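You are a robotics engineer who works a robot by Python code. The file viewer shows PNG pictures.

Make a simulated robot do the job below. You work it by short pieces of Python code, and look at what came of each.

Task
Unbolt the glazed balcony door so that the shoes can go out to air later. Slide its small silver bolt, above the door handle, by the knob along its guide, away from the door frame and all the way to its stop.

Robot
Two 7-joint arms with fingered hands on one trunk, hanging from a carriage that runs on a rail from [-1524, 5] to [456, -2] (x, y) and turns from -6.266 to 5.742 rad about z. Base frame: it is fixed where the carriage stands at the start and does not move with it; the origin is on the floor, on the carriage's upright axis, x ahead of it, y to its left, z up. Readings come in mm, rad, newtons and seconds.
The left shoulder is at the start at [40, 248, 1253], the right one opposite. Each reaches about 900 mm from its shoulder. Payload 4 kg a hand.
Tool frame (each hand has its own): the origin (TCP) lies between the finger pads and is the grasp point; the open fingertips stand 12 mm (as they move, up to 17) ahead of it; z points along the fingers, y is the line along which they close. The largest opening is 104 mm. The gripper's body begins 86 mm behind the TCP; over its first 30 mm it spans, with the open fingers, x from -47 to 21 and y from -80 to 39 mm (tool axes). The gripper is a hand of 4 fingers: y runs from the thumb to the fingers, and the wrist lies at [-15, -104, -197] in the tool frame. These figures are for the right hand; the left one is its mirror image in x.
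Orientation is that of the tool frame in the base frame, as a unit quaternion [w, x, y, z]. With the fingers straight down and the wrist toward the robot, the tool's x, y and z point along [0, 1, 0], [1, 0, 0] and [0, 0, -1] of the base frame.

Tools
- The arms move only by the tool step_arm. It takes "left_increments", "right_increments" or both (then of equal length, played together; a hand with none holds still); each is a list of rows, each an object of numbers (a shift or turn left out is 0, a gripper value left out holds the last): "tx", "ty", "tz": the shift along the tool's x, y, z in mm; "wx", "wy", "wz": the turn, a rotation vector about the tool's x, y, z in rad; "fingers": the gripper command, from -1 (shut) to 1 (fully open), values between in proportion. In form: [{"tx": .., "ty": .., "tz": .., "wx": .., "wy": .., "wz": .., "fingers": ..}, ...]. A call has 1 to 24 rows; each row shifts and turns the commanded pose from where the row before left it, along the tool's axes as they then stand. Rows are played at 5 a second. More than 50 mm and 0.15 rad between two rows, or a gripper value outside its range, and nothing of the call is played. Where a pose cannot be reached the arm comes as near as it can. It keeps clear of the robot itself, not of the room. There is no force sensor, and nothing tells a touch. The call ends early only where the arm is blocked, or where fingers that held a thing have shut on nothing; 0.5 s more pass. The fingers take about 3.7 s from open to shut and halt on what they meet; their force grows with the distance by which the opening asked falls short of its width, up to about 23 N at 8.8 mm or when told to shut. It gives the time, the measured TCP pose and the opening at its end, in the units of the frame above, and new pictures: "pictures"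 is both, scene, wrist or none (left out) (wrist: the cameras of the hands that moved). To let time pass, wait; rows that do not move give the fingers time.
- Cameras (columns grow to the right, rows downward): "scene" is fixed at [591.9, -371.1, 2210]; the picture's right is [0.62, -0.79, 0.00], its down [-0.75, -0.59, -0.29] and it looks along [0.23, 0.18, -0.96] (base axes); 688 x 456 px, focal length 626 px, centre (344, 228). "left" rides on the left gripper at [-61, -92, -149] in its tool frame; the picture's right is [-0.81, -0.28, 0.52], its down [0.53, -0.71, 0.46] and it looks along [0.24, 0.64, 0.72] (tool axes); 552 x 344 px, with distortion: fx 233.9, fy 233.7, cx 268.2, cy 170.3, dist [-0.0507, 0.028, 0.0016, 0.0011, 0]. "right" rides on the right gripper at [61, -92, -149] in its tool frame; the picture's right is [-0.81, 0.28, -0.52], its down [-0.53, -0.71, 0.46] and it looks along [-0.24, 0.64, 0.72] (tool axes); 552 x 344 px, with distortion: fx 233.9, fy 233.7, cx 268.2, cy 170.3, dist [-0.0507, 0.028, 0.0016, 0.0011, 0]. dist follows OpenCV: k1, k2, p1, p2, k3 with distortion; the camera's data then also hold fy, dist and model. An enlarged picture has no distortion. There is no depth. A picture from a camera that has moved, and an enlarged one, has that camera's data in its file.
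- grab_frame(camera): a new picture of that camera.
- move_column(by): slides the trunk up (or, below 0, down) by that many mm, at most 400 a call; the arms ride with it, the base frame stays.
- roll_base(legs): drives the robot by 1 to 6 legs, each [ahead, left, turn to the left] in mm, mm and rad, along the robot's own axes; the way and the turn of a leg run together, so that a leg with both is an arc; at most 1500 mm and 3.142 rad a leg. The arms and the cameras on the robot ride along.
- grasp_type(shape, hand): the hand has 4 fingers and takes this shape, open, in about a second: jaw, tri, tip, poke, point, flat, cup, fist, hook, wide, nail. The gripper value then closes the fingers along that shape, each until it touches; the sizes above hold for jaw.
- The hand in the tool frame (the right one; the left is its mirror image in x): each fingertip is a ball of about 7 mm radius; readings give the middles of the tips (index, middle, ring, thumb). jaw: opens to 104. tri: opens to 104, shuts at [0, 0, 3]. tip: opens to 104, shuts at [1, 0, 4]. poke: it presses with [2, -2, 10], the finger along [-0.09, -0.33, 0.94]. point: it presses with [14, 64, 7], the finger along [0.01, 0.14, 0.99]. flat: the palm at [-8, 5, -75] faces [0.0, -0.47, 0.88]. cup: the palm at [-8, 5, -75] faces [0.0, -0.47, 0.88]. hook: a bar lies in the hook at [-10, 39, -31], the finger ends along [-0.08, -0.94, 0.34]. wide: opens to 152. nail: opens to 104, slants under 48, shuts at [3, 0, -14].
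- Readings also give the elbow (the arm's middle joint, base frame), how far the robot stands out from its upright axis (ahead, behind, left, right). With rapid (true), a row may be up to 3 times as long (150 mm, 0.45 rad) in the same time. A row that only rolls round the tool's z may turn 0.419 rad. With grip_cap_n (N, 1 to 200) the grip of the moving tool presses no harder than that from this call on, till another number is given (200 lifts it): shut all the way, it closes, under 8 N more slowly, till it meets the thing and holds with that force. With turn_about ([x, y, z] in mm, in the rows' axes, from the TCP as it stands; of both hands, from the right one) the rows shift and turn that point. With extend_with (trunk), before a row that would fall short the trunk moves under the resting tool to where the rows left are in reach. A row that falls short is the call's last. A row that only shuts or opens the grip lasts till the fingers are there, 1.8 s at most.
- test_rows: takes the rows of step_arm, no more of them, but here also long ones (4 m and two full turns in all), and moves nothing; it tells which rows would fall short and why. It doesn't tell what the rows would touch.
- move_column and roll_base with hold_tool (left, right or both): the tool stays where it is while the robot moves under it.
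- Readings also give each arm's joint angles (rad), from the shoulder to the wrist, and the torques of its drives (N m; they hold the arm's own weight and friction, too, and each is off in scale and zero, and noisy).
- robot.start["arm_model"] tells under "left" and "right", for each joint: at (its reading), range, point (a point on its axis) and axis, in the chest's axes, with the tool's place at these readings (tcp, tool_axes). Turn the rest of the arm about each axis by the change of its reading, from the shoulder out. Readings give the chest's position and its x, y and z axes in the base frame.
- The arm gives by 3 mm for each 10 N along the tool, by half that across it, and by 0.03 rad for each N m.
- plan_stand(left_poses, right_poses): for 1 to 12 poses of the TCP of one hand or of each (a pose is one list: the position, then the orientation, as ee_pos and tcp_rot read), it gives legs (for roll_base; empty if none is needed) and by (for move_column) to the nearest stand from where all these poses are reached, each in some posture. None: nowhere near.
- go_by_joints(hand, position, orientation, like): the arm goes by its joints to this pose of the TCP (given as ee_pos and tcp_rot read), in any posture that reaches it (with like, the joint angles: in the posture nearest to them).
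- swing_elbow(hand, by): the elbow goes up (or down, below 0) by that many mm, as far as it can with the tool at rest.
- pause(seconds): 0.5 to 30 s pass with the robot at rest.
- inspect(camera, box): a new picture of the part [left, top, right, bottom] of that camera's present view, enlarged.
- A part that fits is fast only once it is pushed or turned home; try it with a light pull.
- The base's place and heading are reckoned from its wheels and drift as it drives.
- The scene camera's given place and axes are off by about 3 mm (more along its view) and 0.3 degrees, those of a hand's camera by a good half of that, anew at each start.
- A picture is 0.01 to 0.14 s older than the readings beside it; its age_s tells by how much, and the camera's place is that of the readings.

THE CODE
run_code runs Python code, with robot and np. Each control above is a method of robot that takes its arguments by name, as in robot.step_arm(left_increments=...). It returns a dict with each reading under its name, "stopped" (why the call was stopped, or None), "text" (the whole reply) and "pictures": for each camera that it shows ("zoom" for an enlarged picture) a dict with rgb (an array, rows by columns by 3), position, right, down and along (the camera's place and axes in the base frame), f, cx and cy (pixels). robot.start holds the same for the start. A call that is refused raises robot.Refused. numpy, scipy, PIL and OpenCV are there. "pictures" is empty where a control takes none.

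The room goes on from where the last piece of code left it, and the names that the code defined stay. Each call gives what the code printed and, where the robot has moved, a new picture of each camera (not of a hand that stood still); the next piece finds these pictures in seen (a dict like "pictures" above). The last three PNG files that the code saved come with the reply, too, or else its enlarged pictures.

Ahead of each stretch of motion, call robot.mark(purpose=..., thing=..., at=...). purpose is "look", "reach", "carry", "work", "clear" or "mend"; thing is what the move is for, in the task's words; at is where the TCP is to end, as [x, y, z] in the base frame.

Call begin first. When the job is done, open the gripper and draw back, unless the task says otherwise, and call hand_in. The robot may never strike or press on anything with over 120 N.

Request:
begin()

```text
The code runs in /workdir/runs/start0.
time: 0.0
left_ee_pos: [644.9, 59.0, 1425.4]
left_tcp_rot: [0.0, 0.707, 0.707, 0.001]
left_width: 103.5
left_shape: jaw
left_fingertips: [[-6.1, 57.7, 3.2], [10.6, 58.6, 4.4], [27.9, 59.2, 0.2], [0.2, -58.8, 2.3]]
left_joint angles: [1.845, -0.052, -0.572, 0.808, 0.543, -1.901, 0.469]
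left_joint torques: [20.73, -0.99, 6.04, 4.28, -0.4, 0.6, 0.09]
left_elbow: [341.5, 215.6, 1364.7]
right_ee_pos: [373.6, -375.0, 1431.8]
right_tcp_rot: [0.0, 0.707, 0.707, -0.001]
right_width: 104.3
right_shape: jaw
right_fingertips: [[5.4, 58.1, 3.1], [-11.4, 59.4, 4.5], [-27.8, 58.9, -0.3], [-0.5, -58.6, 1.4]]
right_joint angles: [0.248, 2.04, 0.59, 1.822, 2.025, -1.597, 0.485]
right_joint torques: [5.47, 11.11, 5.25, -4.75, -0.2, 0.69, 0.13]
right_elbow: [24.8, -530.1, 1415.0]
trunk travel left (down, up): [-375.0, 388.0]
robot x, y, heading: [0.9, -1.4, -0.002]
stands out: [720.0, 94.0, 312.0, 610.0]
chest position: [-0.2, 0.5, 1253.8]
chest axes: [[1.0, 0.0, 0.0], [0.0, 1.0, 0.0], [0.0, 0.0, 1.0]]
at 0 s; pictures: scene, right, left
```

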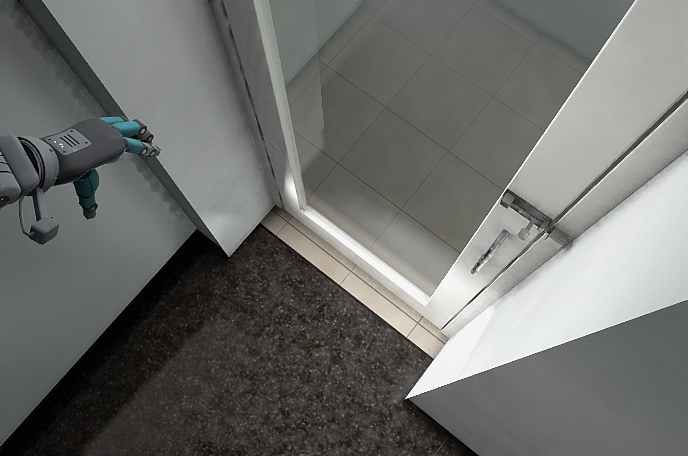

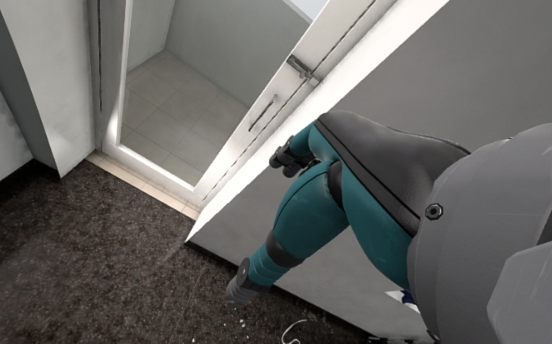

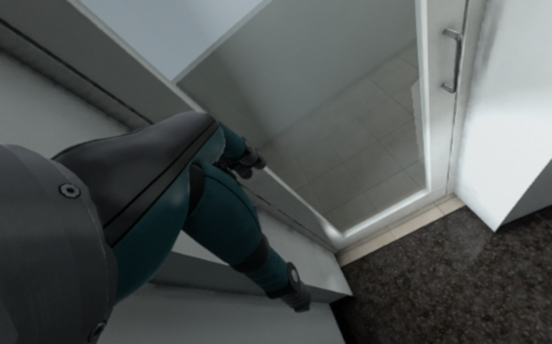

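```python
import numpy as np, pickle
from PIL import Image
S=robot.start
print(S.keys())
for k,p in S['pictures'].items():
    print(k,{a:(np.round(b,4).tolist() if not isinstance(b,str) else b) for a,b in p.items() if a!='rgb'})
print(S['arm_model'])
z1=robot.inspect(camera='scene',box=[480,170,590,270])
print(z1['text'])
z2=robot.inspect(camera='right',box=[270,40,340,100])
z3=robot.inspect(camera='scene',box=[440,160,600,300])
for i,z in enumerate([z1,z2,z3]):
    p=z['pictures']['zoom']
    print({a:(np.round(b,4).tolist() if not isinstance(b,str) else b) for a,b in p.items() if a!='rgb'},p['rgb'].shape)
    Image.fromarray(p['rgb']).save(f'z{i}.png')
```

```text
dict_keys(['stopped', 'text', 'time', 'left_ee_pos', 'left_tcp_rot', 'left_width', 'left_shape', 'left_fingertips', 'left_joint angles', 'left_joint torques', 'left_elbow', 'right_ee_pos', 'right_tcp_rot', 'right_width', 'right_shape', 'right_fingertips', 'right_joint angles', 'right_joint torques', 'right_elbow', 'trunk travel left (down, up)', 'robot x, y, heading', 'stands out', 'chest position', 'chest axes', 'pictures', 'arm_model'])
scene {'position': [591.9, -371.1, 2210.0], 'right': [0.6176, -0.7865, 0.0], 'down': [-0.7517, -0.5903, -0.2941], 'along': [0.2313, 0.1816, -0.9558], 'f': 626.4, 'cx': 344.0, 'cy': 228.0, 'age_s': 0.026}
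right {'position': [281.4, -314.2, 1582.2], 'right': [0.2757, -0.81, 0.5177], 'down': [-0.7135, -0.5333, -0.4544], 'along': [0.644, -0.2441, -0.725], 'f': 233.9, 'cx': 268.2, 'cy': 170.3, 'fy': 233.7, 'dist': [-0.0507, 0.028, 0.0016, 0.0011, 0.0], 'model': 'radial', 'age_s': 0.03}
left {'position': [552.3, -1.8, 1576.3], 'right': [-0.2737, -0.8101, -0.5185], 'down': [-0.7145, 0.5322, -0.4543], 'along': [0.644, 0.2461, -0.7244], 'f': 233.9, 'cx': 268.2, 'cy': 170.3, 'fy': 233.7, 'dist': [-0.0507, 0.028, 0.0016, 0.0011, 0.0], 'model': 'radial', 'age_s': 0.042}
{'left': {'at': [1.84481, -0.05288, -0.57212, 0.80879, 0.54227, -1.90066, 0.46914], 'range': [[-1.15192, 2.96706], [-0.40143, 2.56563], [-2.56563, 2.56563], [0.03491, 2.51327], [-2.86234, 2.86234], [-2.00713, 2.00713], [-3.00197, 3.00197]], 'point': [[40.0, 176.5, 0.0], [40.0, 248.3, 0.0], [133.6, 243.1, 26.3], [344.1, 214.5, 112.4], [424.8, 176.7, 187.6], [539.3, 74.4, 370.8], [572.4, 74.4, 326.9]], 'axis': [[0.0, -1.0, 0.0], [-0.2706, 0.0, 0.9627], [-0.9613, 0.0529, -0.2702], [0.1037, -0.8396, -0.5333], [-0.4791, 0.4277, -0.7665], [-0.361, -0.892, -0.272], [-0.6017, 0.0, 0.7987]], 'slides': [False, False, False, False, False, False, False], 'tcp': [643.7, 59.4, 173.5], 'tool_axes': [[-0.0001, 1.0, 0.0], [1.0, 0.0001, -0.0001], [-0.0001, 0.0, -1.0]]}, 'right': {'at': [0.24784, 2.04099, 0.58922, 1.82247, 2.02476, -1.59663, 0.48433], 'range': [[-1.15192, 2.96706], [-0.40143, 2.56563], [-2.56563, 2.56563], [0.03491, 2.51327], [-2.86234, 2.86234], [-2.00713, 2.00713], [-3.00197, 3.00197]], 'point': [[40.0, -176.5, 0.0], [40.0, -248.3, 0.0], [29.2, -335.0, 42.8], [25.0, -529.8, 163.6], [104.6, -502.0, 244.2], [269.7, -390.6, 376.4], [302.8, -390.6, 332.5]], 'axis': [[0.0, -1.0, 0.0], [-0.9695, 0.0, -0.2453], [-0.1111, -0.8915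, 0.4393], [-0.7205, 0.3767, 0.5822], [0.6906, 0.4659, 0.5532], [0.3724, -0.8848, 0.2802], [0.602, 0.0005, -0.7985]], 'slides': [False, False, False, False, False, False, False], 'tcp': [374.1, -375.5, 179.2], 'tool_axes': [[-0.0007, 1.0, 0.0001], [1.0, 0.0007, 0.0002], [0.0002, 0.0001, -1.0]]}}
4.56 times; it has an f, cx and cy of its own
{'position': [591.9, -371.1, 2210.0], 'right': [0.6176, -0.7865, 0.0], 'down': [-0.7517, -0.5903, -0.2941], 'along': [0.2313, 0.1816, -0.9558], 'f': 2856.5, 'cx': -527.0, 'cy': 264.5, 'age_s': 0.026} (456, 688, 3)
{'position': [281.4, -314.2, 1582.2], 'right': [0.2757, -0.81, 0.5177], 'down': [-0.7135, -0.5333, -0.4544], 'along': [0.644, -0.2441, -0.725], 'f': 1305.0, 'cx': 67.4, 'cy': 741.2, 'age_s': 0.03} (347, 552, 3)
{'position': [591.9, -371.1, 2210.0], 'right': [0.6176, -0.7865, 0.0], 'down': [-0.7517, -0.5903, -0.2941], 'along': [0.2313, 0.1816, -0.9558], 'f': 2040.4, 'cx': -229.3, 'cy': 221.5, 'age_s': 0.026} (456, 688, 3)
at 0 s; pictures: z0.png, z1.png, z2.png
```

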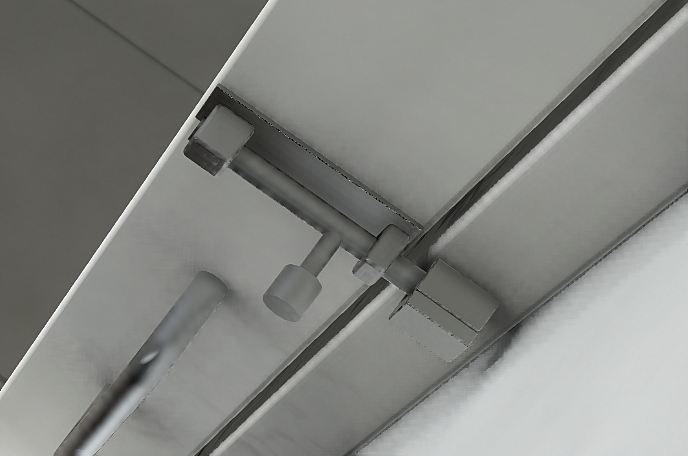

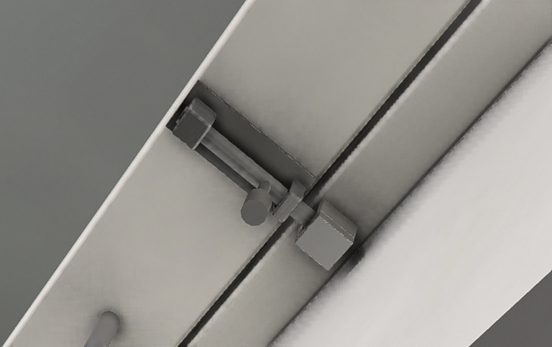

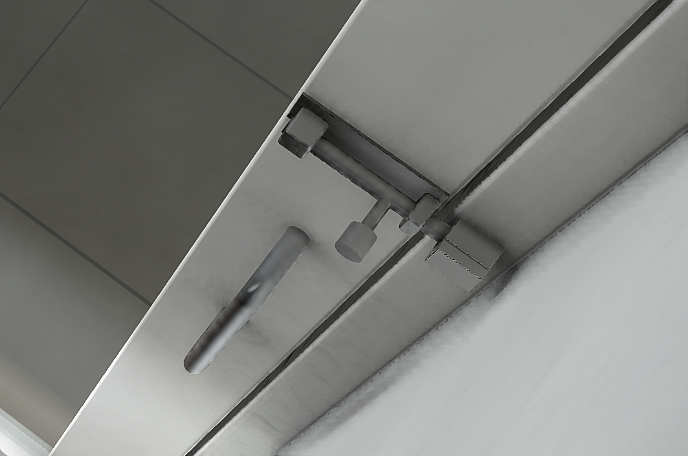

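```python
import cv2
def ray(p,u,v):
    if 'dist' in p and p['dist'] is not None:
        K=np.array([[p['f'],0,p['cx']],[0,p.get('fy',p['f']),p['cy']],[0,0,1]])
        x,y=cv2.undistortPoints(np.array([[[u,v]]],float),K,np.array(p['dist']))[0,0]
    else:
        x=(u-p['cx'])/p['f'];y=(v-p['cy'])/p['f']
    d=np.array(p['right'])*x+np.array(p['down'])*y+np.array(p['along'])
    return np.array(p['position'],float),d/np.linalg.norm(d)
def tri(*rs):
    A=np.zeros((3,3));b=np.zeros(3)
    for o,d in rs:
        M=np.eye(3)-np.outer(d,d);A+=M;b+=M@o
    X=np.linalg.solve(A,b)
    return X,[float(np.linalg.norm(np.cross(X-o,d))) for o,d in rs]
def proj(p,X):
    d=np.array(X,float)-np.array(p['position'])
    c=np.array([d@np.array(p['right']),d@np.array(p['down']),d@np.array(p['along'])])
    if 'dist' in p:
        K=np.array([[p['f'],0,p['cx']],[0,p.get('fy',p['f']),p['cy']],[0,0,1]])
        return cv2.projectPoints(c[None],np.zeros(3),np.zeros(3),K,np.array(p['dist']))[0].ravel()
    return np.array([p['cx']+p['f']*c[0]/c[2],p['cy']+p['f']*c[1]/c[2]])
def onplane(r,ax,val):
    o,d=r;return o+d*(val-o[ax])/d[ax]
np.set_printoptions(precision=3,suppress=True,linewidth=160)
P0=z1['pictures']['zoom'];P1=z2['pictures']['zoom']
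for n,a,b in [('knob end',(282,307),(253,213)),('plate TL',(218,85),(198,80)),('plate TR',(424,229),(316,178)),('keeper top back right',(500,304),(357,229)),('keeper front bottom right',(449,364),(329,271)),('keeper front bottom left',(390,318),(296,243)),('handle top root',(210,285),(108,320)),('left guide front bot L',(183,153),(172,132)),('left guide front bot R',(214,176),(193,149))]:
    print(n,tri(ray(P0,*a),ray(P1,*b)))
sc=S['pictures']['scene'];rc=S['pictures']['right'];lc=S['pictures']['left']
for n,a in [('R wall corner floor',(406,398)),('R reveal back floor',(436,359)),('L wall corner floor',(229,257)),('L reveal',(260,224)),('L pier',(197,230)),('left wall',(0,447)),('right wall',(478,455))]:
    print(n,onplane(ray(sc,*a),2,0))
za=robot.inspect(camera='scene',box=[495,180,580,256]); zb=robot.inspect(camera='right',box=[275,45,335,95]); zc=robot.inspect(camera='left',box=[400,0,520,110])
for i,z in enumerate([za,zb,zc]):
    p=z['pictures']['zoom']
    print({a:(np.round(b,4).tolist() if not isinstance(b,str) else b) for a,b in p.items() if a!='rgb'},p['rgb'].shape)
    im=Image.fromarray(p['rgb']); im.resize((im.width*2,im.height*2),Image.LANCZOS).save(f'z{i}.png')
```

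```text
knob end (array([ 990.789, -420.206, 1240.933]), [1.3019164677675379, 1.3019164677675357])
plate TL (array([1038.857, -355.904, 1257.311]), [1.410235976171679, 1.4102359761717005])
plate TR (array([1038.434, -442.53 , 1257.8  ]), [1.5045539166155846, 1.5045539166156208])
keeper top back right (array([1034.073, -479.166, 1252.27 ]), [1.0445352565976551, 1.0445352565976347])
keeper front bottom right (array([1013.399, -479.208, 1231.947]), [0.9407471205723652, 0.9407471205723001])
keeper front bottom left (array([1014.851, -453.694, 1231.755]), [0.8033298054048136, 0.8033298054048651])
handle top root (array([1038.598, -399.143, 1099.833]), [1.5929287028239116, 1.5929287028240189])
left guide front bot L (array([1020.329, -360.133, 1233.468]), [1.5084809310754768, 1.508480931075427])
left guide front bot R (array([1019.679, -374.505, 1233.916]), [0.8648872384640272, 0.864887238464062])
R wall corner floor [ 780.595 -491.562    0.   ]
R reveal back floor [ 949.92  -495.719    0.   ]
L wall corner floor [781.378 309.771   0.   ]
L reveal [947.012 302.701   0.   ]
L pier [785.853 470.377   0.   ]
left wall [-181.927  478.86     0.   ]
right wall [ 781.223 -788.326    0.   ]
{'position': [591.9, -371.1, 2210.0], 'right': [0.6176, -0.7865, 0.0], 'down': [-0.7517, -0.5903, -0.2941], 'along': [0.2313, 0.1816, -0.9558], 'f': 3758.5, 'cx': -817.0, 'cy': 288.0, 'age_s': 0.026} (456, 688, 3)
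{'position': [281.4, -314.2, 1582.2], 'right': [0.2757, -0.81, 0.5177], 'down': [-0.7135, -0.5333, -0.4544], 'along': [0.644, -0.2441, -0.725], 'f': 1566.4, 'cx': 26.1, 'cy': 854.4, 'age_s': 0.03} (347, 552, 3)
{'position': [552.3, -1.8, 1576.3], 'right': [-0.2737, -0.8101, -0.5185], 'down': [-0.7145, 0.5322, -0.4543], 'along': [0.644, 0.2461, -0.7244], 'f': 714.0, 'cx': -318.8, 'cy': 534.1, 'age_s': 0.042} (347, 552, 3)
at 0 s; pictures: z0.png, z1.png, z2.png
```

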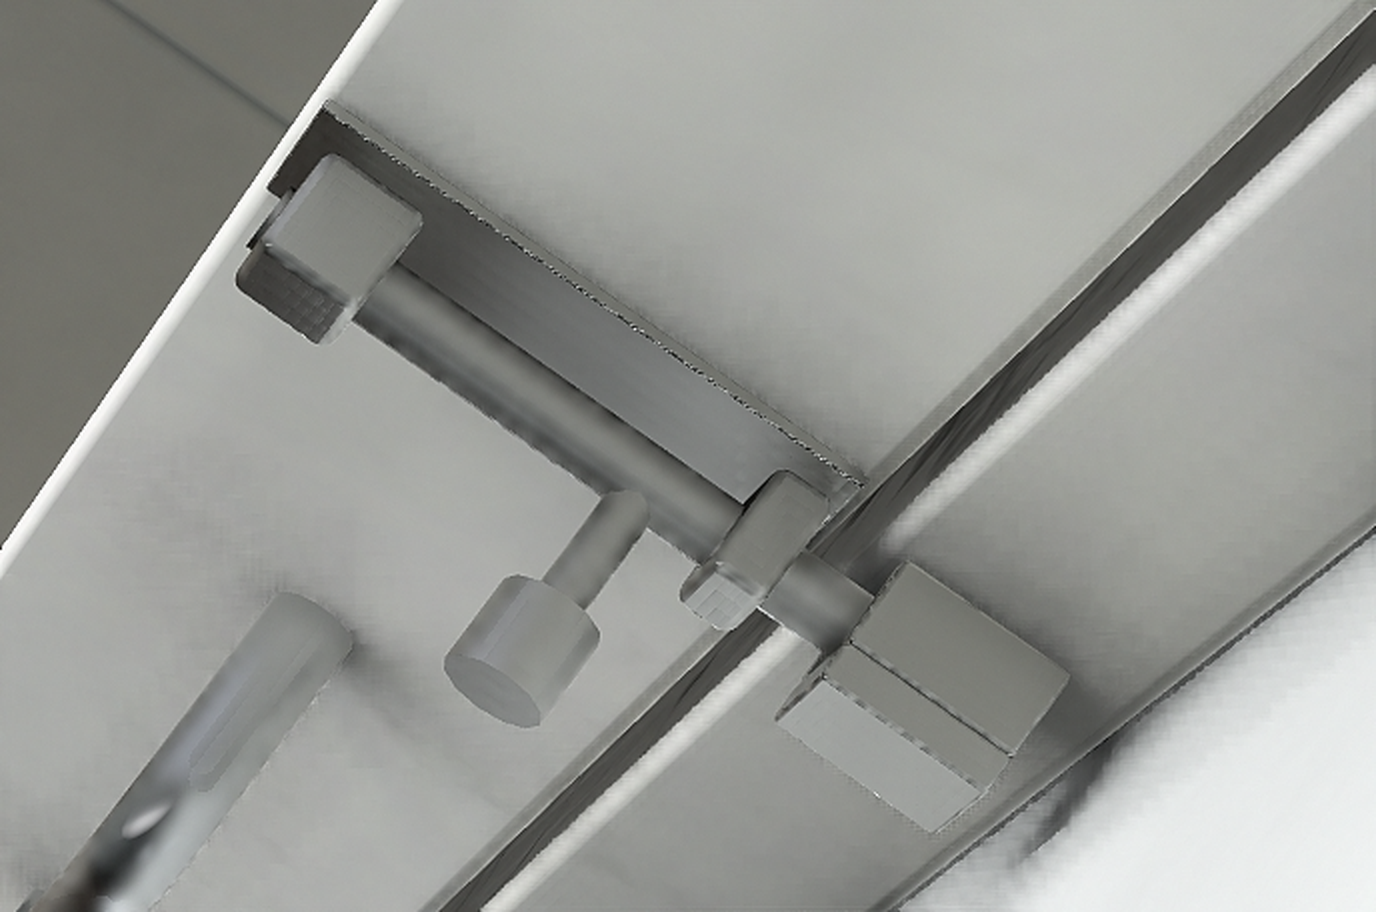

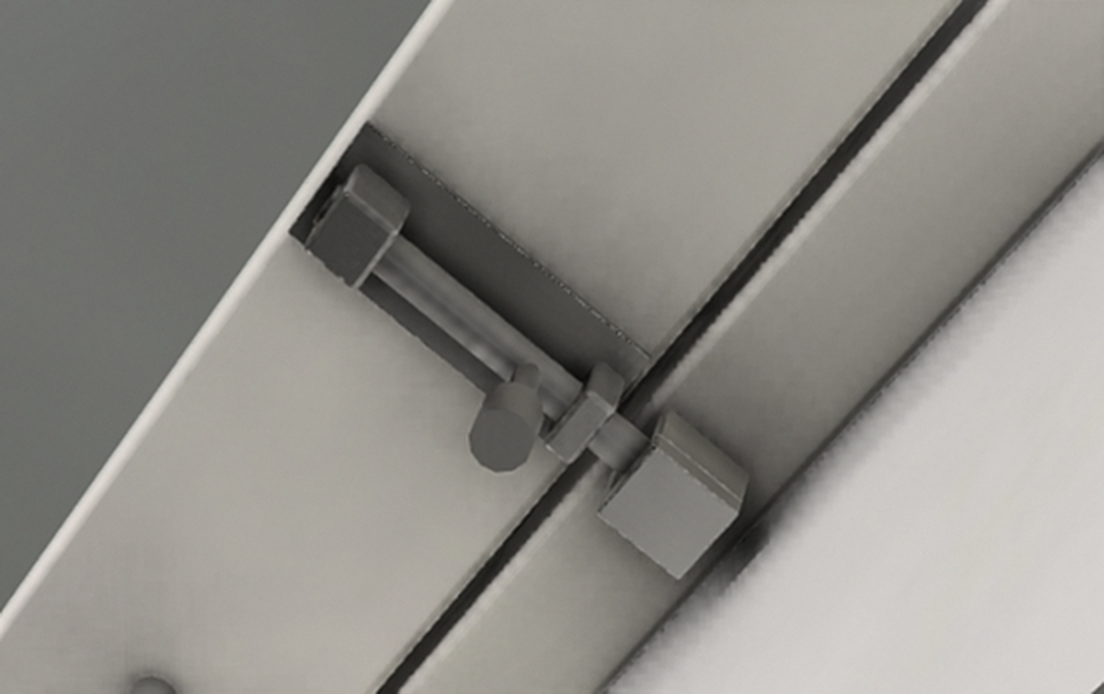

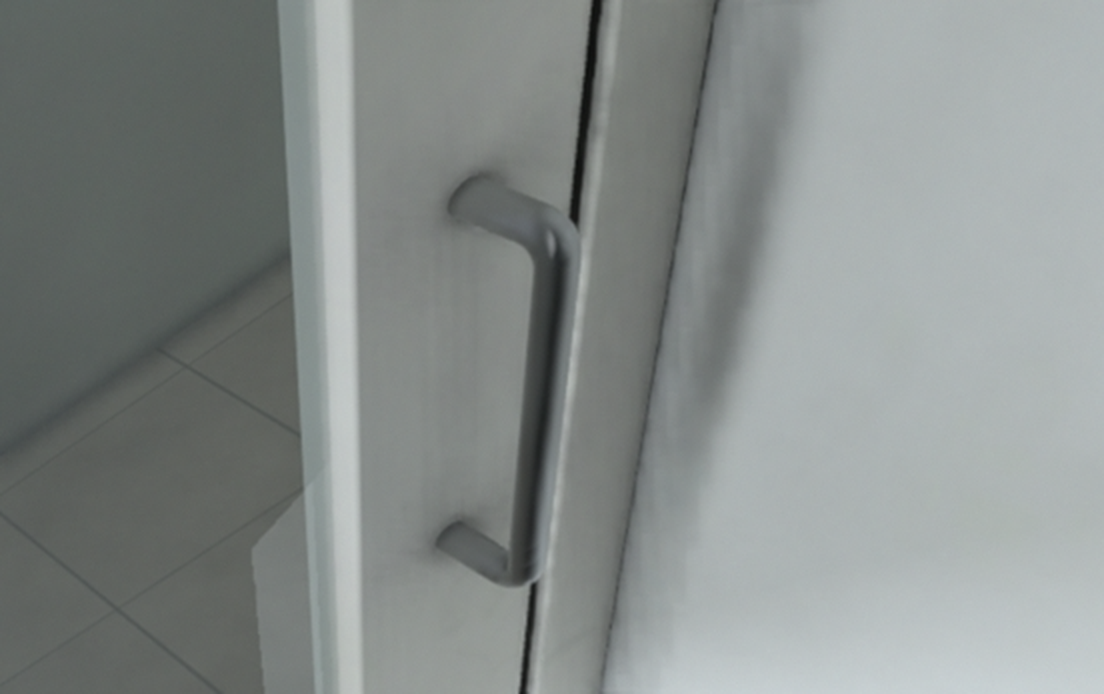

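```python
from scipy.spatial.transform import Rotation as Rot, Slerp
PA=za['pictures']['zoom'];PB=zb['pictures']['zoom'];PC=zc['pictures']['zoom']
h=lambda a:(a[0]/2,a[1]/2)
for n,a,b in [('knob end',(492,689),(499,444)),('stem root',(628,508),(528,375)),('plate TL',(326,103),(367,123)),('plate TR',(862,485),(652,357)),('plate BL',(247,244),(289,231)),('keeper fbl',(776,720),(598,513)),('keeper fbr',(932,832),(679,578)),('keeper ftl',(824,679),(659,446)),('keeper ftr',(980,791),(740,511))]:
    print(n,tri(ray(PA,*h(a)),ray(PB,*h(b))))
print('handle root',tri(ray(PA,*h((310,628))),ray(PC,*h((474,200)))),tri(ray(PA,*h((310,628))),ray(P1,108,322)))
for n,a in [('knob L',(446,658)),('knob R',(540,720)),('knob back L',(505,579)),('knob back R',(599,641)),('stem L',(606,497)),('stem R',(648,525)),('guideL right edge',(378,285)),('guideR left',(722,535))]:
    print(n,onplane(ray(PA,*h(a)),2,1241.5))
for a in [(893,910),(1374,528)]: print('wall',onplane(ray(PA,*h(a)),0,1036))
for a in [(610,690),(1102,146)]: print('wall',onplane(ray(PB,*h(a)),0,1036))
print('corner',onplane(ray(sc,687,300),0,781))
def q2R(q): return Rot.from_quat([q[1],q[2],q[3],q[0]]).as_matrix()
def R2q(R):
    q=Rot.from_matrix(R).as_quat();return [float(q[3]),float(q[0]),float(q[1]),float(q[2])]
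Rt=np.array([[0,0,1],[0,-1,0],[1,0,0]],float).T
print(R2q(Rt))
r=robot.plan_stand(right_poses=[[930,-420,1241]+R2q(Rt),[998,-420,1241]+R2q(Rt),[998,-375,1241]+R2q(Rt),[900,-375,1241]+R2q(Rt)])
print(r)
```

```text
knob end (array([ 990.428, -420.421, 1240.735]), [0.8741623943429828, 0.8741623943431579])
stem root (array([1022.163, -420.309, 1243.09 ]), [1.2557429378661287, 1.255742937866137])
plate TL (array([1038.9 , -356.07, 1257.24]), [1.137508186335569, 1.1375081863355674])
plate TR (array([1037.038, -442.407, 1258.849]), [1.0345037106778179, 1.034503710677992])
plate BL (array([1027.42 , -357.037, 1230.71 ]), [2.7882505495289576, 2.788250549528967])
keeper fbl (array([1014.388, -453.365, 1231.448]), [1.0754909959398014, 1.0754909959397532])
keeper fbr (array([1013.873, -478.632, 1231.934]), [0.8248355712157958, 0.8248355712155039])
keeper ftl (array([1013.342, -453.449, 1254.005]), [1.0007910666216429, 1.0007910666216646])
keeper ftr (array([1012.699, -478.129, 1254.699]), [0.7662753308047955, 0.7662753308048966])
handle root (array([1040.654, -401.272, 1095.695]), [0.1055279470333105, 0.105527947033772]) (array([1040.122, -399.846, 1097.69 ]), [1.3229552660368247, 1.322955266036932])
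knob L [ 989.793 -413.989 1241.5  ]
knob R [ 990.324 -428.693 1241.5  ]
knob back L [1003.995 -414.097 1241.5  ]
knob back R [1004.491 -428.848 1241.5  ]
stem L [1022.154 -418.438 1241.5  ]
stem R [1022.321 -425.079 1241.5  ]
guideL right edge [1028.464 -377.317 1241.5  ]
guideR left [1027.301 -433.712 1241.5  ]
wall [1036.    -490.5   1148.956]
wall [1036.    -489.979 1333.338]
wall [1036.    -489.481 1186.556]
wall [1036.    -486.556 1357.792]
corner [ 781.    -495.156 1822.622]
[0.0, 0.7071067811865475, 0.0, 0.7071067811865475]
{'stopped': None, 'text': 'legs: [[228.5, -0.8, 0.0]]\nby: 0.0', 'legs': [[228.5, -0.8, 0.0]], 'by': 0.0, 'pictures': {}}
at 0 s; pictures: scene
```

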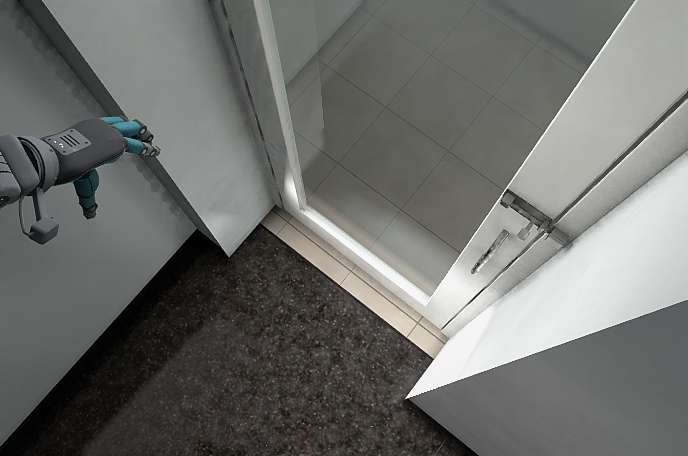

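```python
AM=S['arm_model']['right']
def fk(q):
    R=np.eye(3);t=np.zeros(3);pts=[]
    for i in range(7):
        p=np.array(AM['point'][i]);a=np.array(AM['axis'][i]);a=a/np.linalg.norm(a)
        pts.append(R@p+t)
        Ri=Rot.from_rotvec(a*(q[i]-AM['at'][i])).as_matrix()
        t=R@(p-Ri@p)+t;R=R@Ri
    return R@np.array(AM['tcp'])+t,R@np.array(AM['tool_axes']).T,pts
def ik(q,p,R):
    q=np.array(q,float)
    for it in range(50):
        p0,R0,_=fk(q);e=np.r_[(p-p0)/300,Rot.from_matrix(R@R0.T).as_rotvec()]
        if np.linalg.norm(e)<1e-4:break
        J=np.zeros((6,7))
        for j in range(7):
            d=q.copy();d[j]+=1e-4;p1,R1,_=fk(d);J[:,j]=np.r_[(p1-p0)/300,Rot.from_matrix(R1@R0.T).as_rotvec()]/1e-4
        q+=J.T@np.linalg.solve(J@J.T+1e-4*np.eye(6),e)
    return q
def rows_from(poses,p0,R0,fing=None):
    rows=[];p=np.array(p0,float);R=R0
    for i,(pn,Rn) in enumerate(poses):
        t=R.T@(np.array(pn)-p);w=Rot.from_matrix(R.T@Rn).as_rotvec()
        row=dict(zip(['tx','ty','tz','wx','wy','wz'],map(float,np.r_[t,w])))
        if fing is not None and fing[i] is not None: row['fingers']=float(fing[i])
        rows.append(row);p=np.array(pn,float);R=Rn
    return rows
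def path(p0,R0,p1,R1,n):
    sl=Slerp([0,1],Rot.from_matrix([R0,R1]));out=[]
    c1=p0+np.array([80,0,-70]);c2=p1+np.array([-120,12,5])
    for i in range(1,n+1):
        u=i/n;s=0.6*(3*u*u-2*u**3)+0.4*u
        out.append(((1-s)**3*p0+3*s*(1-s)**2*c1+3*s*s*(1-s)*c2+s**3*p1,sl(min(1,s)).as_matrix()))
    return out
D=225
p0=np.array(S['right_ee_pos']);R0=q2R(S['right_tcp_rot'])
ps=path(p0,R0,np.array([935-D,-418,1242.]),Rt,22)
q=np.array(AM['at']);ch=np.array(S['chest position'])
for p,R in ps+[(np.array([997-D,-421,1242.]),Rt)]:
    q=ik(q,p-ch,R);pts=fk(q)[2]
    box=np.array([[x,y,z] for x in(-47,24) for y in(-68,74) for z in(-129,11)])@R.T+p+[D,0,0]
    print(np.round(q,2),'elb',np.round(pts[3]+ch+[D,0,0]),'wr',np.round(pts[5]+ch+[D,0,0]),'tcp',np.round(p+[D,0,0]),'miny',np.round(box[box[:,1].argmin()]))
print(robot.test_rows(right_increments=rows_from(ps+[(np.array([997-D,-421,1242.]),Rt),(np.array([997-D,-375,1242.]),Rt)],p0,R0))['text'])
```

```text
[ 0.26  2.01  0.58  1.85  2.   -1.57  0.53] elb [ 250. -534. 1410.] wr [ 494. -392. 1621.] tcp [ 604. -375. 1427.] miny [ 673. -427. 1557.]
[ 0.28  1.98  0.56  1.88  1.96 -1.54  0.59] elb [ 250. -539. 1400.] wr [ 494. -395. 1611.] tcp [ 611. -375. 1421.] miny [ 674. -434. 1551.]
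[ 0.3   1.94  0.53  1.92  1.91 -1.5   0.66] elb [ 252. -545. 1387.] wr [ 494. -398. 1597.] tcp [ 620. -376. 1413.] miny [ 675. -442. 1543.]
[ 0.32  1.88  0.51  1.96  1.84 -1.47  0.74] elb [ 254. -552. 1371.] wr [ 496. -401. 1580.] tcp [ 631. -376. 1404.] miny [ 676. -452. 1533.]
[ 0.34  1.82  0.47  2.01  1.76 -1.43  0.83] elb [ 259. -559. 1351.] wr [ 498. -404. 1560.] tcp [ 644. -377. 1393.] miny [ 678. -462. 1520.]
[ 0.37  1.74  0.44  2.06  1.65 -1.4   0.93] elb [ 266. -565. 1328.] wr [ 501. -406. 1538.] tcp [ 658. -379. 1381.] miny [ 680. -472. 1504.]
[ 0.39  1.65  0.4   2.11  1.52 -1.38  1.04] elb [ 277. -570. 1299.] wr [ 506. -407. 1513.] tcp [ 675. -381. 1368.] miny [ 682. -483. 1486.]
[ 0.39  1.54  0.37  2.16  1.37 -1.37  1.15] elb [ 290. -572. 1267.] wr [ 513. -407. 1486.] tcp [ 692. -383. 1354.] miny [ 685. -493. 1465.]
[ 0.37  1.44  0.36  2.2   1.21 -1.36  1.25] elb [ 303. -571. 1235.] wr [ 522. -406. 1457.] tcp [ 711. -386. 1340.] miny [ 689. -502. 1442.]
[ 0.33  1.36  0.34  2.22  1.05 -1.32  1.36] elb [ 311. -567. 1209.] wr [ 533. -403. 1428.] tcp [ 731. -389. 1326.] miny [ 694. -510. 1418.]
[ 0.29  1.31  0.3   2.24  0.89 -1.27  1.49] elb [ 315. -563. 1190.] wr [ 546. -398. 1399.] tcp [ 752. -392. 1313.] miny [ 700. -516. 1392.]
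[ 0.29  1.27  0.22  2.24  0.73 -1.21  1.64] elb [ 319. -560. 1177.] wr [ 561. -392. 1371.] tcp [ 773. -395. 1299.] miny [ 707. -520. 1366.]
[ 0.32  1.23  0.1   2.23  0.56 -1.18  1.8 ] elb [ 327. -555. 1164.] wr [ 578. -385. 1345.] tcp [ 794. -399. 1287.] miny [ 715. -522. 1340.]
[ 0.38  1.16 -0.01  2.2   0.39 -1.17  1.93] elb [ 341. -545. 1145.] wr [ 597. -377. 1320.] tcp [ 815. -402. 1276.] miny [ 724. -523. 1315.]
[ 0.43  1.07 -0.1   2.16  0.22 -1.18  2.02] elb [ 359. -530. 1121.] wr [ 617. -368. 1298.] tcp [ 835. -405. 1267.] miny [ 735. -522. 1291.]
[ 0.46  0.97 -0.16  2.1   0.07 -1.18  2.11] elb [ 376. -512. 1099.] wr [ 637. -359. 1280.] tcp [ 855. -408. 1259.] miny [ 746. -519. 1269.]
[ 0.5   0.88 -0.2   2.04 -0.06 -1.18  2.18] elb [ 392. -493. 1082.] wr [ 658. -349. 1264.] tcp [ 873. -410. 1253.] miny [ 757. -515. 1250.]
[ 0.53  0.8  -0.24  1.98 -0.18 -1.17  2.26] elb [ 408. -475. 1068.] wr [ 678. -340. 1251.] tcp [ 889. -413. 1249.] miny [ 769. -510. 1234.]
[ 0.56  0.73 -0.26  1.92 -0.28 -1.17  2.33] elb [ 421. -457. 1059.] wr [ 696. -332. 1242.] tcp [ 904. -415. 1246.] miny [ 780. -505. 1220.]
[ 0.59  0.67 -0.28  1.86 -0.36 -1.17  2.39] elb [ 434. -442. 1054.] wr [ 713. -325. 1235.] tcp [ 917. -416. 1244.] miny [ 790. -500. 1209.]
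[ 0.61  0.62 -0.29  1.8  -0.43 -1.16  2.45] elb [ 444. -429. 1050.] wr [ 727. -318. 1230.] tcp [ 927. -417. 1242.] miny [ 799. -496. 1201.]
[ 0.63  0.58 -0.3   1.76 -0.47 -1.16  2.49] elb [ 452. -419. 1049.] wr [ 738. -314. 1227.] tcp [ 935. -418. 1242.] miny [ 806. -492. 1195.]
[ 0.8   0.5  -0.36  1.48 -0.52 -1.05  2.53] elb [ 492. -394. 1072.] wr [ 800. -317. 1227.] tcp [ 997. -421. 1242.] miny [ 868. -495. 1195.]
every row is in reach
right fingertips at the last pose, as now bent (base frame): [[776.0, -433.0, 1249.0], [777.0, -434.0, 1232.0], [773.0, -434.0, 1215.0], [775.0, -316.0, 1244.0]]
at 0 s; pictures: scene
```

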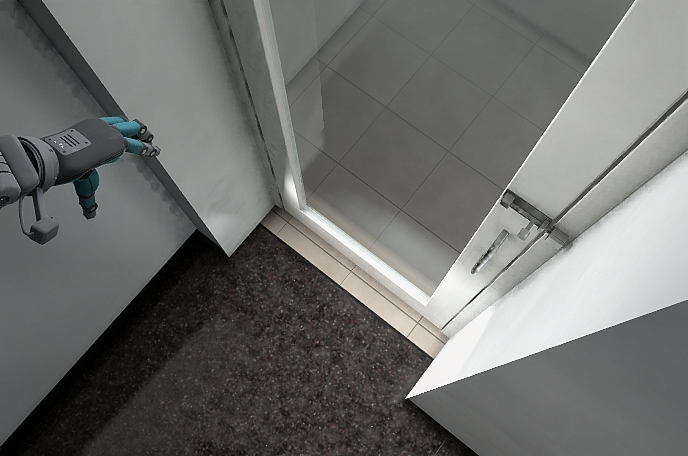

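```python
robot.mark(purpose='reach',thing='knob of the silver bolt',at=[940,-416,1243])
r=robot.roll_base(legs=[[225,0,0]])
print(r['text'])
def path(p0,R0,p1,R1,n):
    sl=Slerp([0,1],Rot.from_matrix([R0,R1]));out=[]
    c1=p0+np.array([70,10,-75]);c2=p1+np.array([-115,45,5])
    for i in range(1,n+1):
        u=i/n;s=0.6*(3*u*u-2*u**3)+0.4*u
        out.append(((1-s)**3*p0+3*s*(1-s)**2*c1+3*s*s*(1-s)*c2+s**3*p1,sl(min(1,s)).as_matrix()))
    return out
p0=np.array(r['right_ee_pos']);R0=q2R(r['right_tcp_rot'])
ps=path(p0,R0,np.array([940,-414,1243.]),Rt,21)
for p,R in ps:
    box=np.array([[x,y,z] for x in(-47,24) for y,z in((-68,11),(74,11),(74,-70),(39,-116))])@R.T+p
    print(np.round(p),'miny',np.round(box[box[:,1].argmin()]))
rows=rows_from(ps,p0,R0,[-0.25]*len(ps))
print(robot.test_rows(right_increments=rows)['text'])
```

```text
time: 2.1
left_ee_pos: [870.2, 58.3, 1427.7]
left_tcp_rot: [0.0, 0.708, 0.706, 0.001]
left_width: 103.5
left_shape: jaw
left_fingertips: [[-6.1, 57.7, 3.2], [10.6, 58.6, 4.4], [27.9, 59.2, 0.2], [0.2, -58.8, 2.3]]
left_joint angles: [1.845, -0.052, -0.572, 0.808, 0.543, -1.901, 0.469]
left_joint torques: [20.39, -0.69, 6.13, 4.43, -0.35, 0.63, 0.1]
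left_elbow: [573.5, 212.4, 1364.7]
right_ee_pos: [601.0, -376.4, 1431.8]
right_tcp_rot: [0.0, 0.708, 0.706, -0.001]
right_width: 104.3
right_shape: jaw
right_fingertips: [[5.4, 58.1, 3.1], [-11.4, 59.4, 4.5], [-27.8, 58.9, -0.3], [-0.5, -58.6, 1.4]]
right_joint angles: [0.248, 2.04, 0.59, 1.822, 2.025, -1.597, 0.485]
right_joint torques: [5.62, 10.86, 5.24, -4.26, -0.28, 0.75, 0.13]
right_elbow: [251.1, -530.5, 1416.3]
trunk travel left (down, up): [-375.0, 388.0]
robot x, y, heading: [225.6, -3.0, -0.005]
stands out: [720.0, 94.0, 312.0, 609.0]
chest position: [226.8, -0.0, 1254.0]
chest axes: [[1.0, -0.0016, 0.0], [0.0016, 1.0, 0.0002], [0.0, -0.0002, 1.0]]
[ 606. -376. 1427.] miny [ 640. -427. 1542.]
[ 613. -375. 1420.] miny [ 641. -431. 1534.]
[ 622. -374. 1411.] miny [ 642. -437. 1524.]
[ 633. -373. 1400.] miny [ 644. -443. 1511.]
[ 647. -372. 1389.] miny [ 647. -448. 1495.]
[ 662. -372. 1376.] miny [ 698. -454. 1443.]
[ 680. -372. 1362.] miny [ 705. -461. 1425.]
[ 699. -372. 1347.] miny [ 714. -466. 1406.]
[ 720. -372. 1333.] miny [ 724. -472. 1385.]
[ 742. -374. 1318.] miny [ 735. -477. 1362.]
[ 765. -376. 1304.] miny [ 747. -480. 1340.]
[ 788. -378. 1292.] miny [ 760. -483. 1317.]
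[ 811. -381. 1280.] miny [ 774. -486. 1296.]
[ 834. -385. 1270.] miny [ 788. -487. 1276.]
[ 855. -389. 1262.] miny [ 802. -488. 1257.]
[ 874. -394. 1255.] miny [ 816. -488. 1241.]
[ 892. -398. 1250.] miny [ 830. -489. 1227.]
[ 908. -403. 1247.] miny [ 842. -488. 1216.]
[ 921. -407. 1245.] miny [ 854. -488. 1207.]
[ 932. -411. 1244.] miny [ 863. -488. 1201.]
[ 940. -414. 1243.] miny [ 951. -488. 1196.]
every row is in reach
right fingertips at the last pose, as now bent (base frame): [[943.0, -471.0, 1250.0], [944.0, -472.0, 1233.0], [940.0, -472.0, 1216.0], [942.0, -354.0, 1244.0]]
at 2 s; pictures: scene, right, left
```

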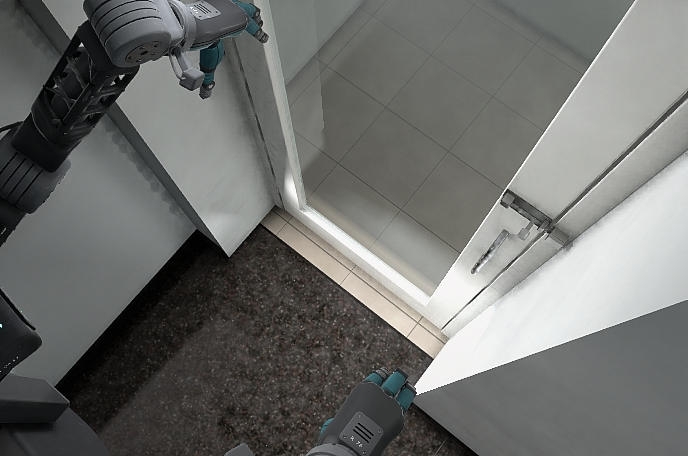

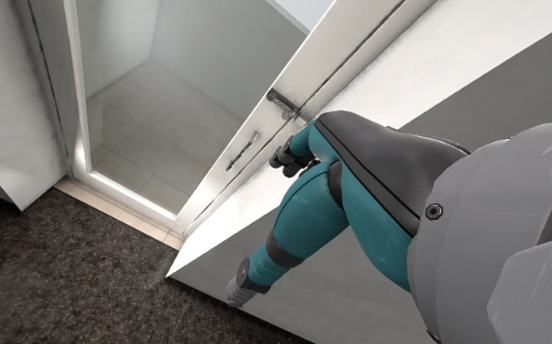

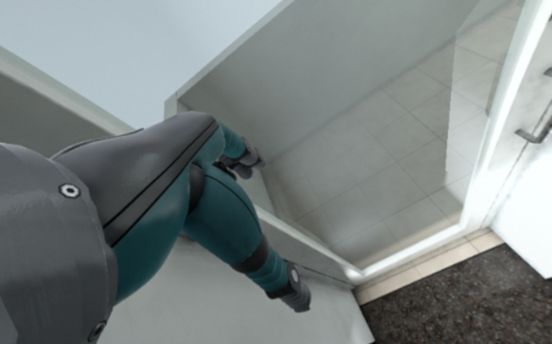

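```python
def zoom(cam,box,name,scale=2):
    p=robot.inspect(camera=cam,box=[int(b) for b in box])['pictures']['zoom']
    im=Image.fromarray(p['rgb']); im.resize((im.width*scale,im.height*scale),Image.LANCZOS).save(name)
    return p
PD=zoom('right',[255,80,315,130],'z0.png')
def path(p0,R0,p1,R1,n):
    sl=Slerp([0,1],Rot.from_matrix([R0,R1]));out=[]
    c1=p0+np.array([70,12,-75]);c2=p1+np.array([-115,55,5])
    for i in range(1,n+1):
        u=i/n;s=0.6*(3*u*u-2*u**3)+0.4*u
        out.append(((1-s)**3*p0+3*s*(1-s)**2*c1+3*s*s*(1-s)*c2+s**3*p1,sl(min(1,s)).as_matrix()))
    return out
ps=path(p0,R0,np.array([945,-413,1243.]),Rt,21)
rows=rows_from(ps,p0,R0,[-0.25]*len(ps))
robot.mark(purpose='reach',thing='knob of the silver bolt',at=[945,-413,1243])
r=robot.step_arm(right_increments=rows,pictures='both')
print(r['text'])
K=np.array([990.4,-421,1241.5])
u=proj(r['pictures']['right'],K);print(u)
PE=zoom('right',[u[0]-70,u[1]-45,u[0]+70,u[1]+45],'z1.png')
PF=zoom('scene',[440,180,600,320],'z2.png')
```

```text
time: 7.2
left_ee_pos: [870.6, 58.0, 1427.5]
left_tcp_rot: [0.0, 0.708, 0.706, 0.001]
left_width: 103.5
left_shape: jaw
left_fingertips: [[-6.1, 57.7, 3.2], [10.6, 58.6, 4.4], [27.9, 59.2, 0.2], [0.2, -58.8, 2.3]]
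left_joint angles: [1.843, -0.052, -0.572, 0.81, 0.543, -1.901, 0.469]
left_joint torques: [21.0, -0.95, 6.24, 4.24, -0.39, 0.61, 0.13]
left_elbow: [571.6, 211.1, 1365.1]
right_ee_pos: [945.3, -413.3, 1244.7]
right_tcp_rot: [-0.003, 0.705, 0.003, 0.709]
right_width: 39.8
right_shape: jaw
right_fingertips: [[6.2, 27.0, 4.1], [-11.3, 27.2, 4.4], [-26.9, 26.5, 0.1], [-0.6, -26.8, 2.6]]
right_joint angles: [0.661, 0.565, -0.312, 1.735, -0.482, -1.152, 2.492]
right_joint torques: [16.35, 6.0, 5.19, 5.42, -0.59, 0.73, -0.01]
right_elbow: [461.8, -413.4, 1051.8]
right joints allow a turn about the tool's z of: [3.84, -2.967]
trunk travel left (down, up): [-375.0, 388.0]
robot x, y, heading: [226.1, -3.0, -0.005]
stands out: [732.0, 94.0, 312.0, 492.0]
chest position: [227.2, -0.3, 1254.2]
chest axes: [[1.0, -0.0017, -0.0002], [0.0017, 1.0, -0.0001], [0.0002, 0.0001, 1.0]]
[247.094 225.065]
at 7 s; pictures: scene, right, z0.png, z1.png, z2.png
```

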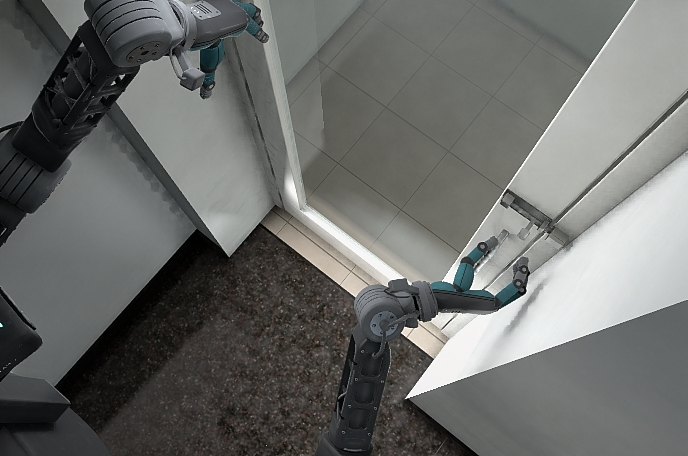

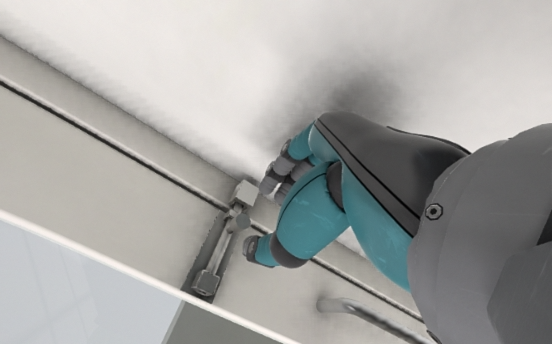

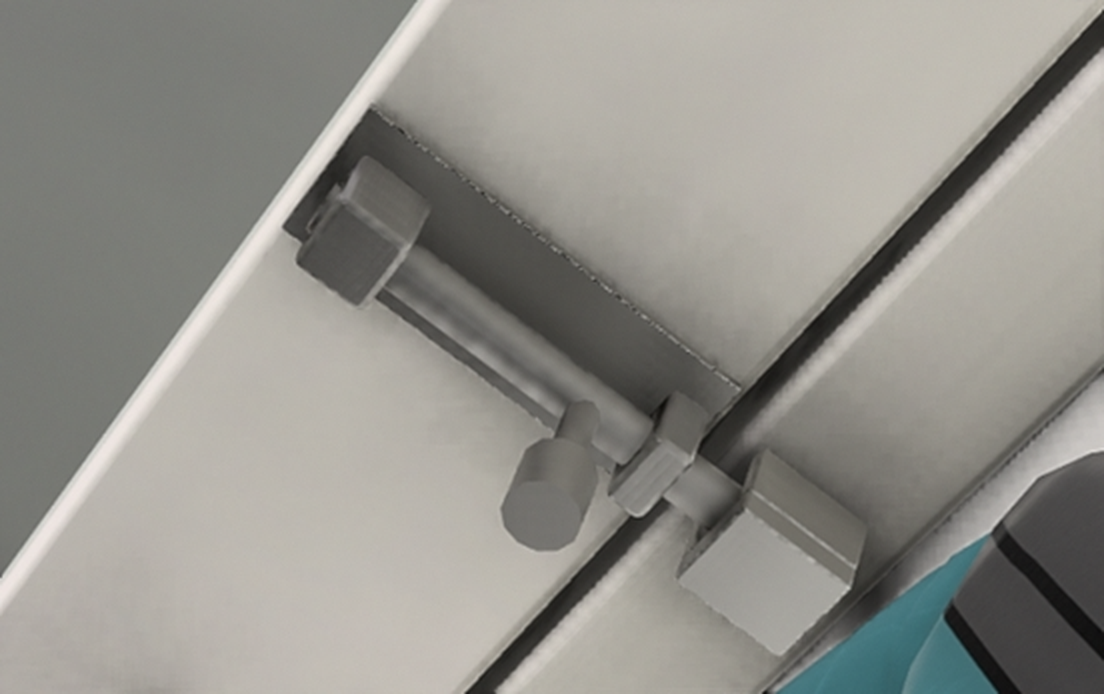

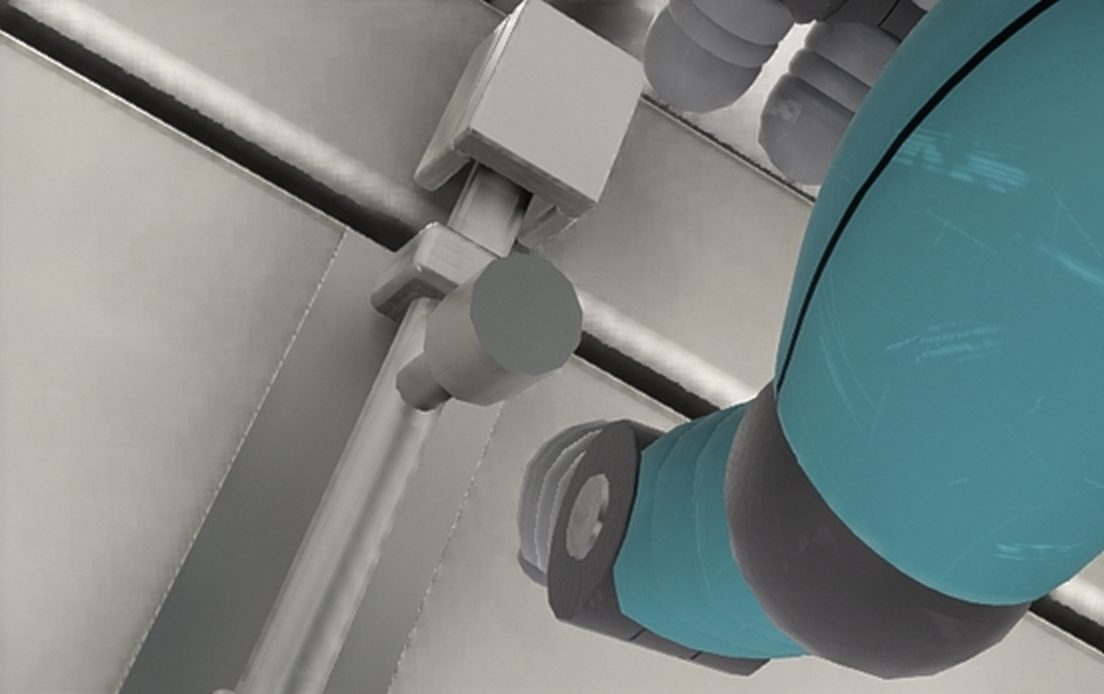

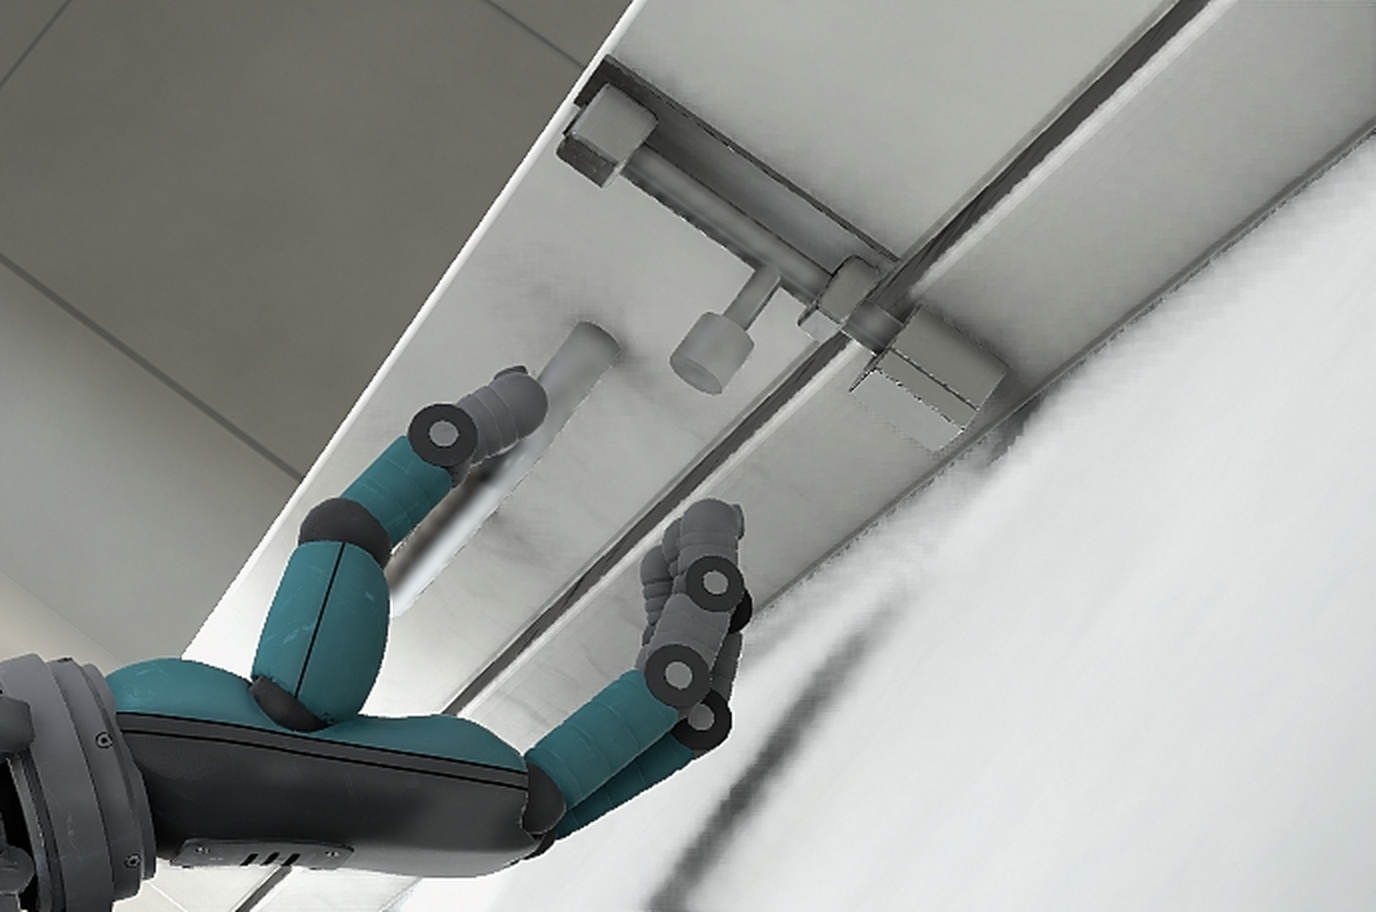

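```python
pc=np.array(r['right_ee_pos']);Rc=q2R(r['right_tcp_rot'])
tips=np.array(r['right_fingertips'])@Rc.T+pc
print(tips)
for t in tips: print('proj F',2*proj(PF,t),'E',2*proj(PE,t))
print('index',tri(ray(PF,*h((710,528))),ray(PE,*h((702,55)))))
print('thumb on plane',onplane(ray(PF,*h((517,402))),2,tips[3][2]),'index on plane',onplane(ray(PF,*h((710,528))),2,tips[0][2]))
print('knob E+F',tri(ray(PF,*h((696,372))),ray(PE,*h((526,314)))))
print('knob E+A',tri(ray(PA,*h((492,689))),ray(PE,*h((526,314)))))
print('knob E+D',tri(ray(PD,*h((540,515))),ray(PE,*h((526,314)))))
print('knob E+B',tri(ray(PB,*h((499,444))),ray(PE,*h((526,314)))))
print('knob A+D',tri(ray(PD,*h((540,515))),ray(PA,*h((492,689)))))
for n,a,d,e in [('plate TR',(862,485),(741,388),(345,231)),('keeper fbl',(776,720),(678,578),(597,203)),('keeper fbr',(932,832),(781,655),(645,65)),('keeper ftl',(824,679),(748,511),(469,130)),('stem root',(628,508),(583,413),(418,385))]:
    print(n,tri(ray(PA,*h(a)),ray(PE,*h(e))),tri(ray(PD,*h(d)),ray(PE,*h(e))))
print('middle knuckle',onplane(ray(PF,*h((724,740))),2,1236), 'index mcp',onplane(ray(PF,*h((560,825))),2,1255))
```

```text
[[ 949.594 -440.264 1250.924]
 [ 949.995 -440.461 1233.426]
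 [ 945.777 -439.798 1217.802]
 [ 947.676 -386.479 1244.114]]
proj F [679.843 535.954] E [702.235  57.685]
proj F [662.444 552.392] E [823.005 134.317]
proj F [634.398 578.64 ] E [948.264 192.466]
proj F [484.882 417.23 ] E [610.783 518.701]
index (array([ 956.335, -445.317, 1248.806]), [0.2887087881492118, 0.2887087881492817])
thumb on plane [ 955.755 -390.534 1244.114] index on plane [ 955.736 -444.942 1250.924]
knob E+F (array([ 987.921, -420.933, 1247.391]), [0.21336434909361585, 0.21336434909370464])
knob E+A (array([ 987.521, -420.949, 1247.452]), [0.01429811785892339, 0.014298117858955519])
knob E+D (array([ 975.52 , -415.52 , 1250.618]), [0.724133829048917, 0.7241338290490431])
knob E+B (array([ 977.21 , -416.773, 1248.947]), [1.7409909276067088, 1.74099092760671])
knob A+D (array([ 991.456, -420.509, 1238.501]), [0.9232363400810644, 0.9232363400809382])
plate TR (array([1034.725, -442.726, 1263.844]), [0.3718652983452558, 0.3718652983449308]) (array([1024.066, -437.748, 1265.398]), [0.7661824879198, 0.7661824879200522])
keeper fbl (array([1011.877, -454.221, 1236.418]), [0.27585548450460906, 0.2758554845043639]) (array([1001.694, -448.919, 1239.152]), [0.5995182253036964, 0.5995182253037926])
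keeper fbr (array([1010.901, -479.12 , 1237.743]), [0.43362311320393054, 0.433623113204214]) (array([1001.12 , -473.484, 1239.931]), [0.9613105821802248, 0.961310582180392])
keeper ftl (array([1011.284, -453.932, 1258.457]), [0.13994259588490798, 0.13994259588482214]) (array([1002.124, -449.187, 1259.892]), [0.9777192872746037, 0.9777192872748088])
stem root (array([1020.027, -420.909, 1247.946]), [0.4383909813508309, 0.43839098135069027]) (array([1008.315, -415.82 , 1250.793]), [0.5012125976265424, 0.5012125976264199])
middle knuckle [ 919.214 -477.868 1236.   ] index mcp [ 871.91  -456.561 1255.   ]
at 7 s; pictures: none, as the robot has not moved
```

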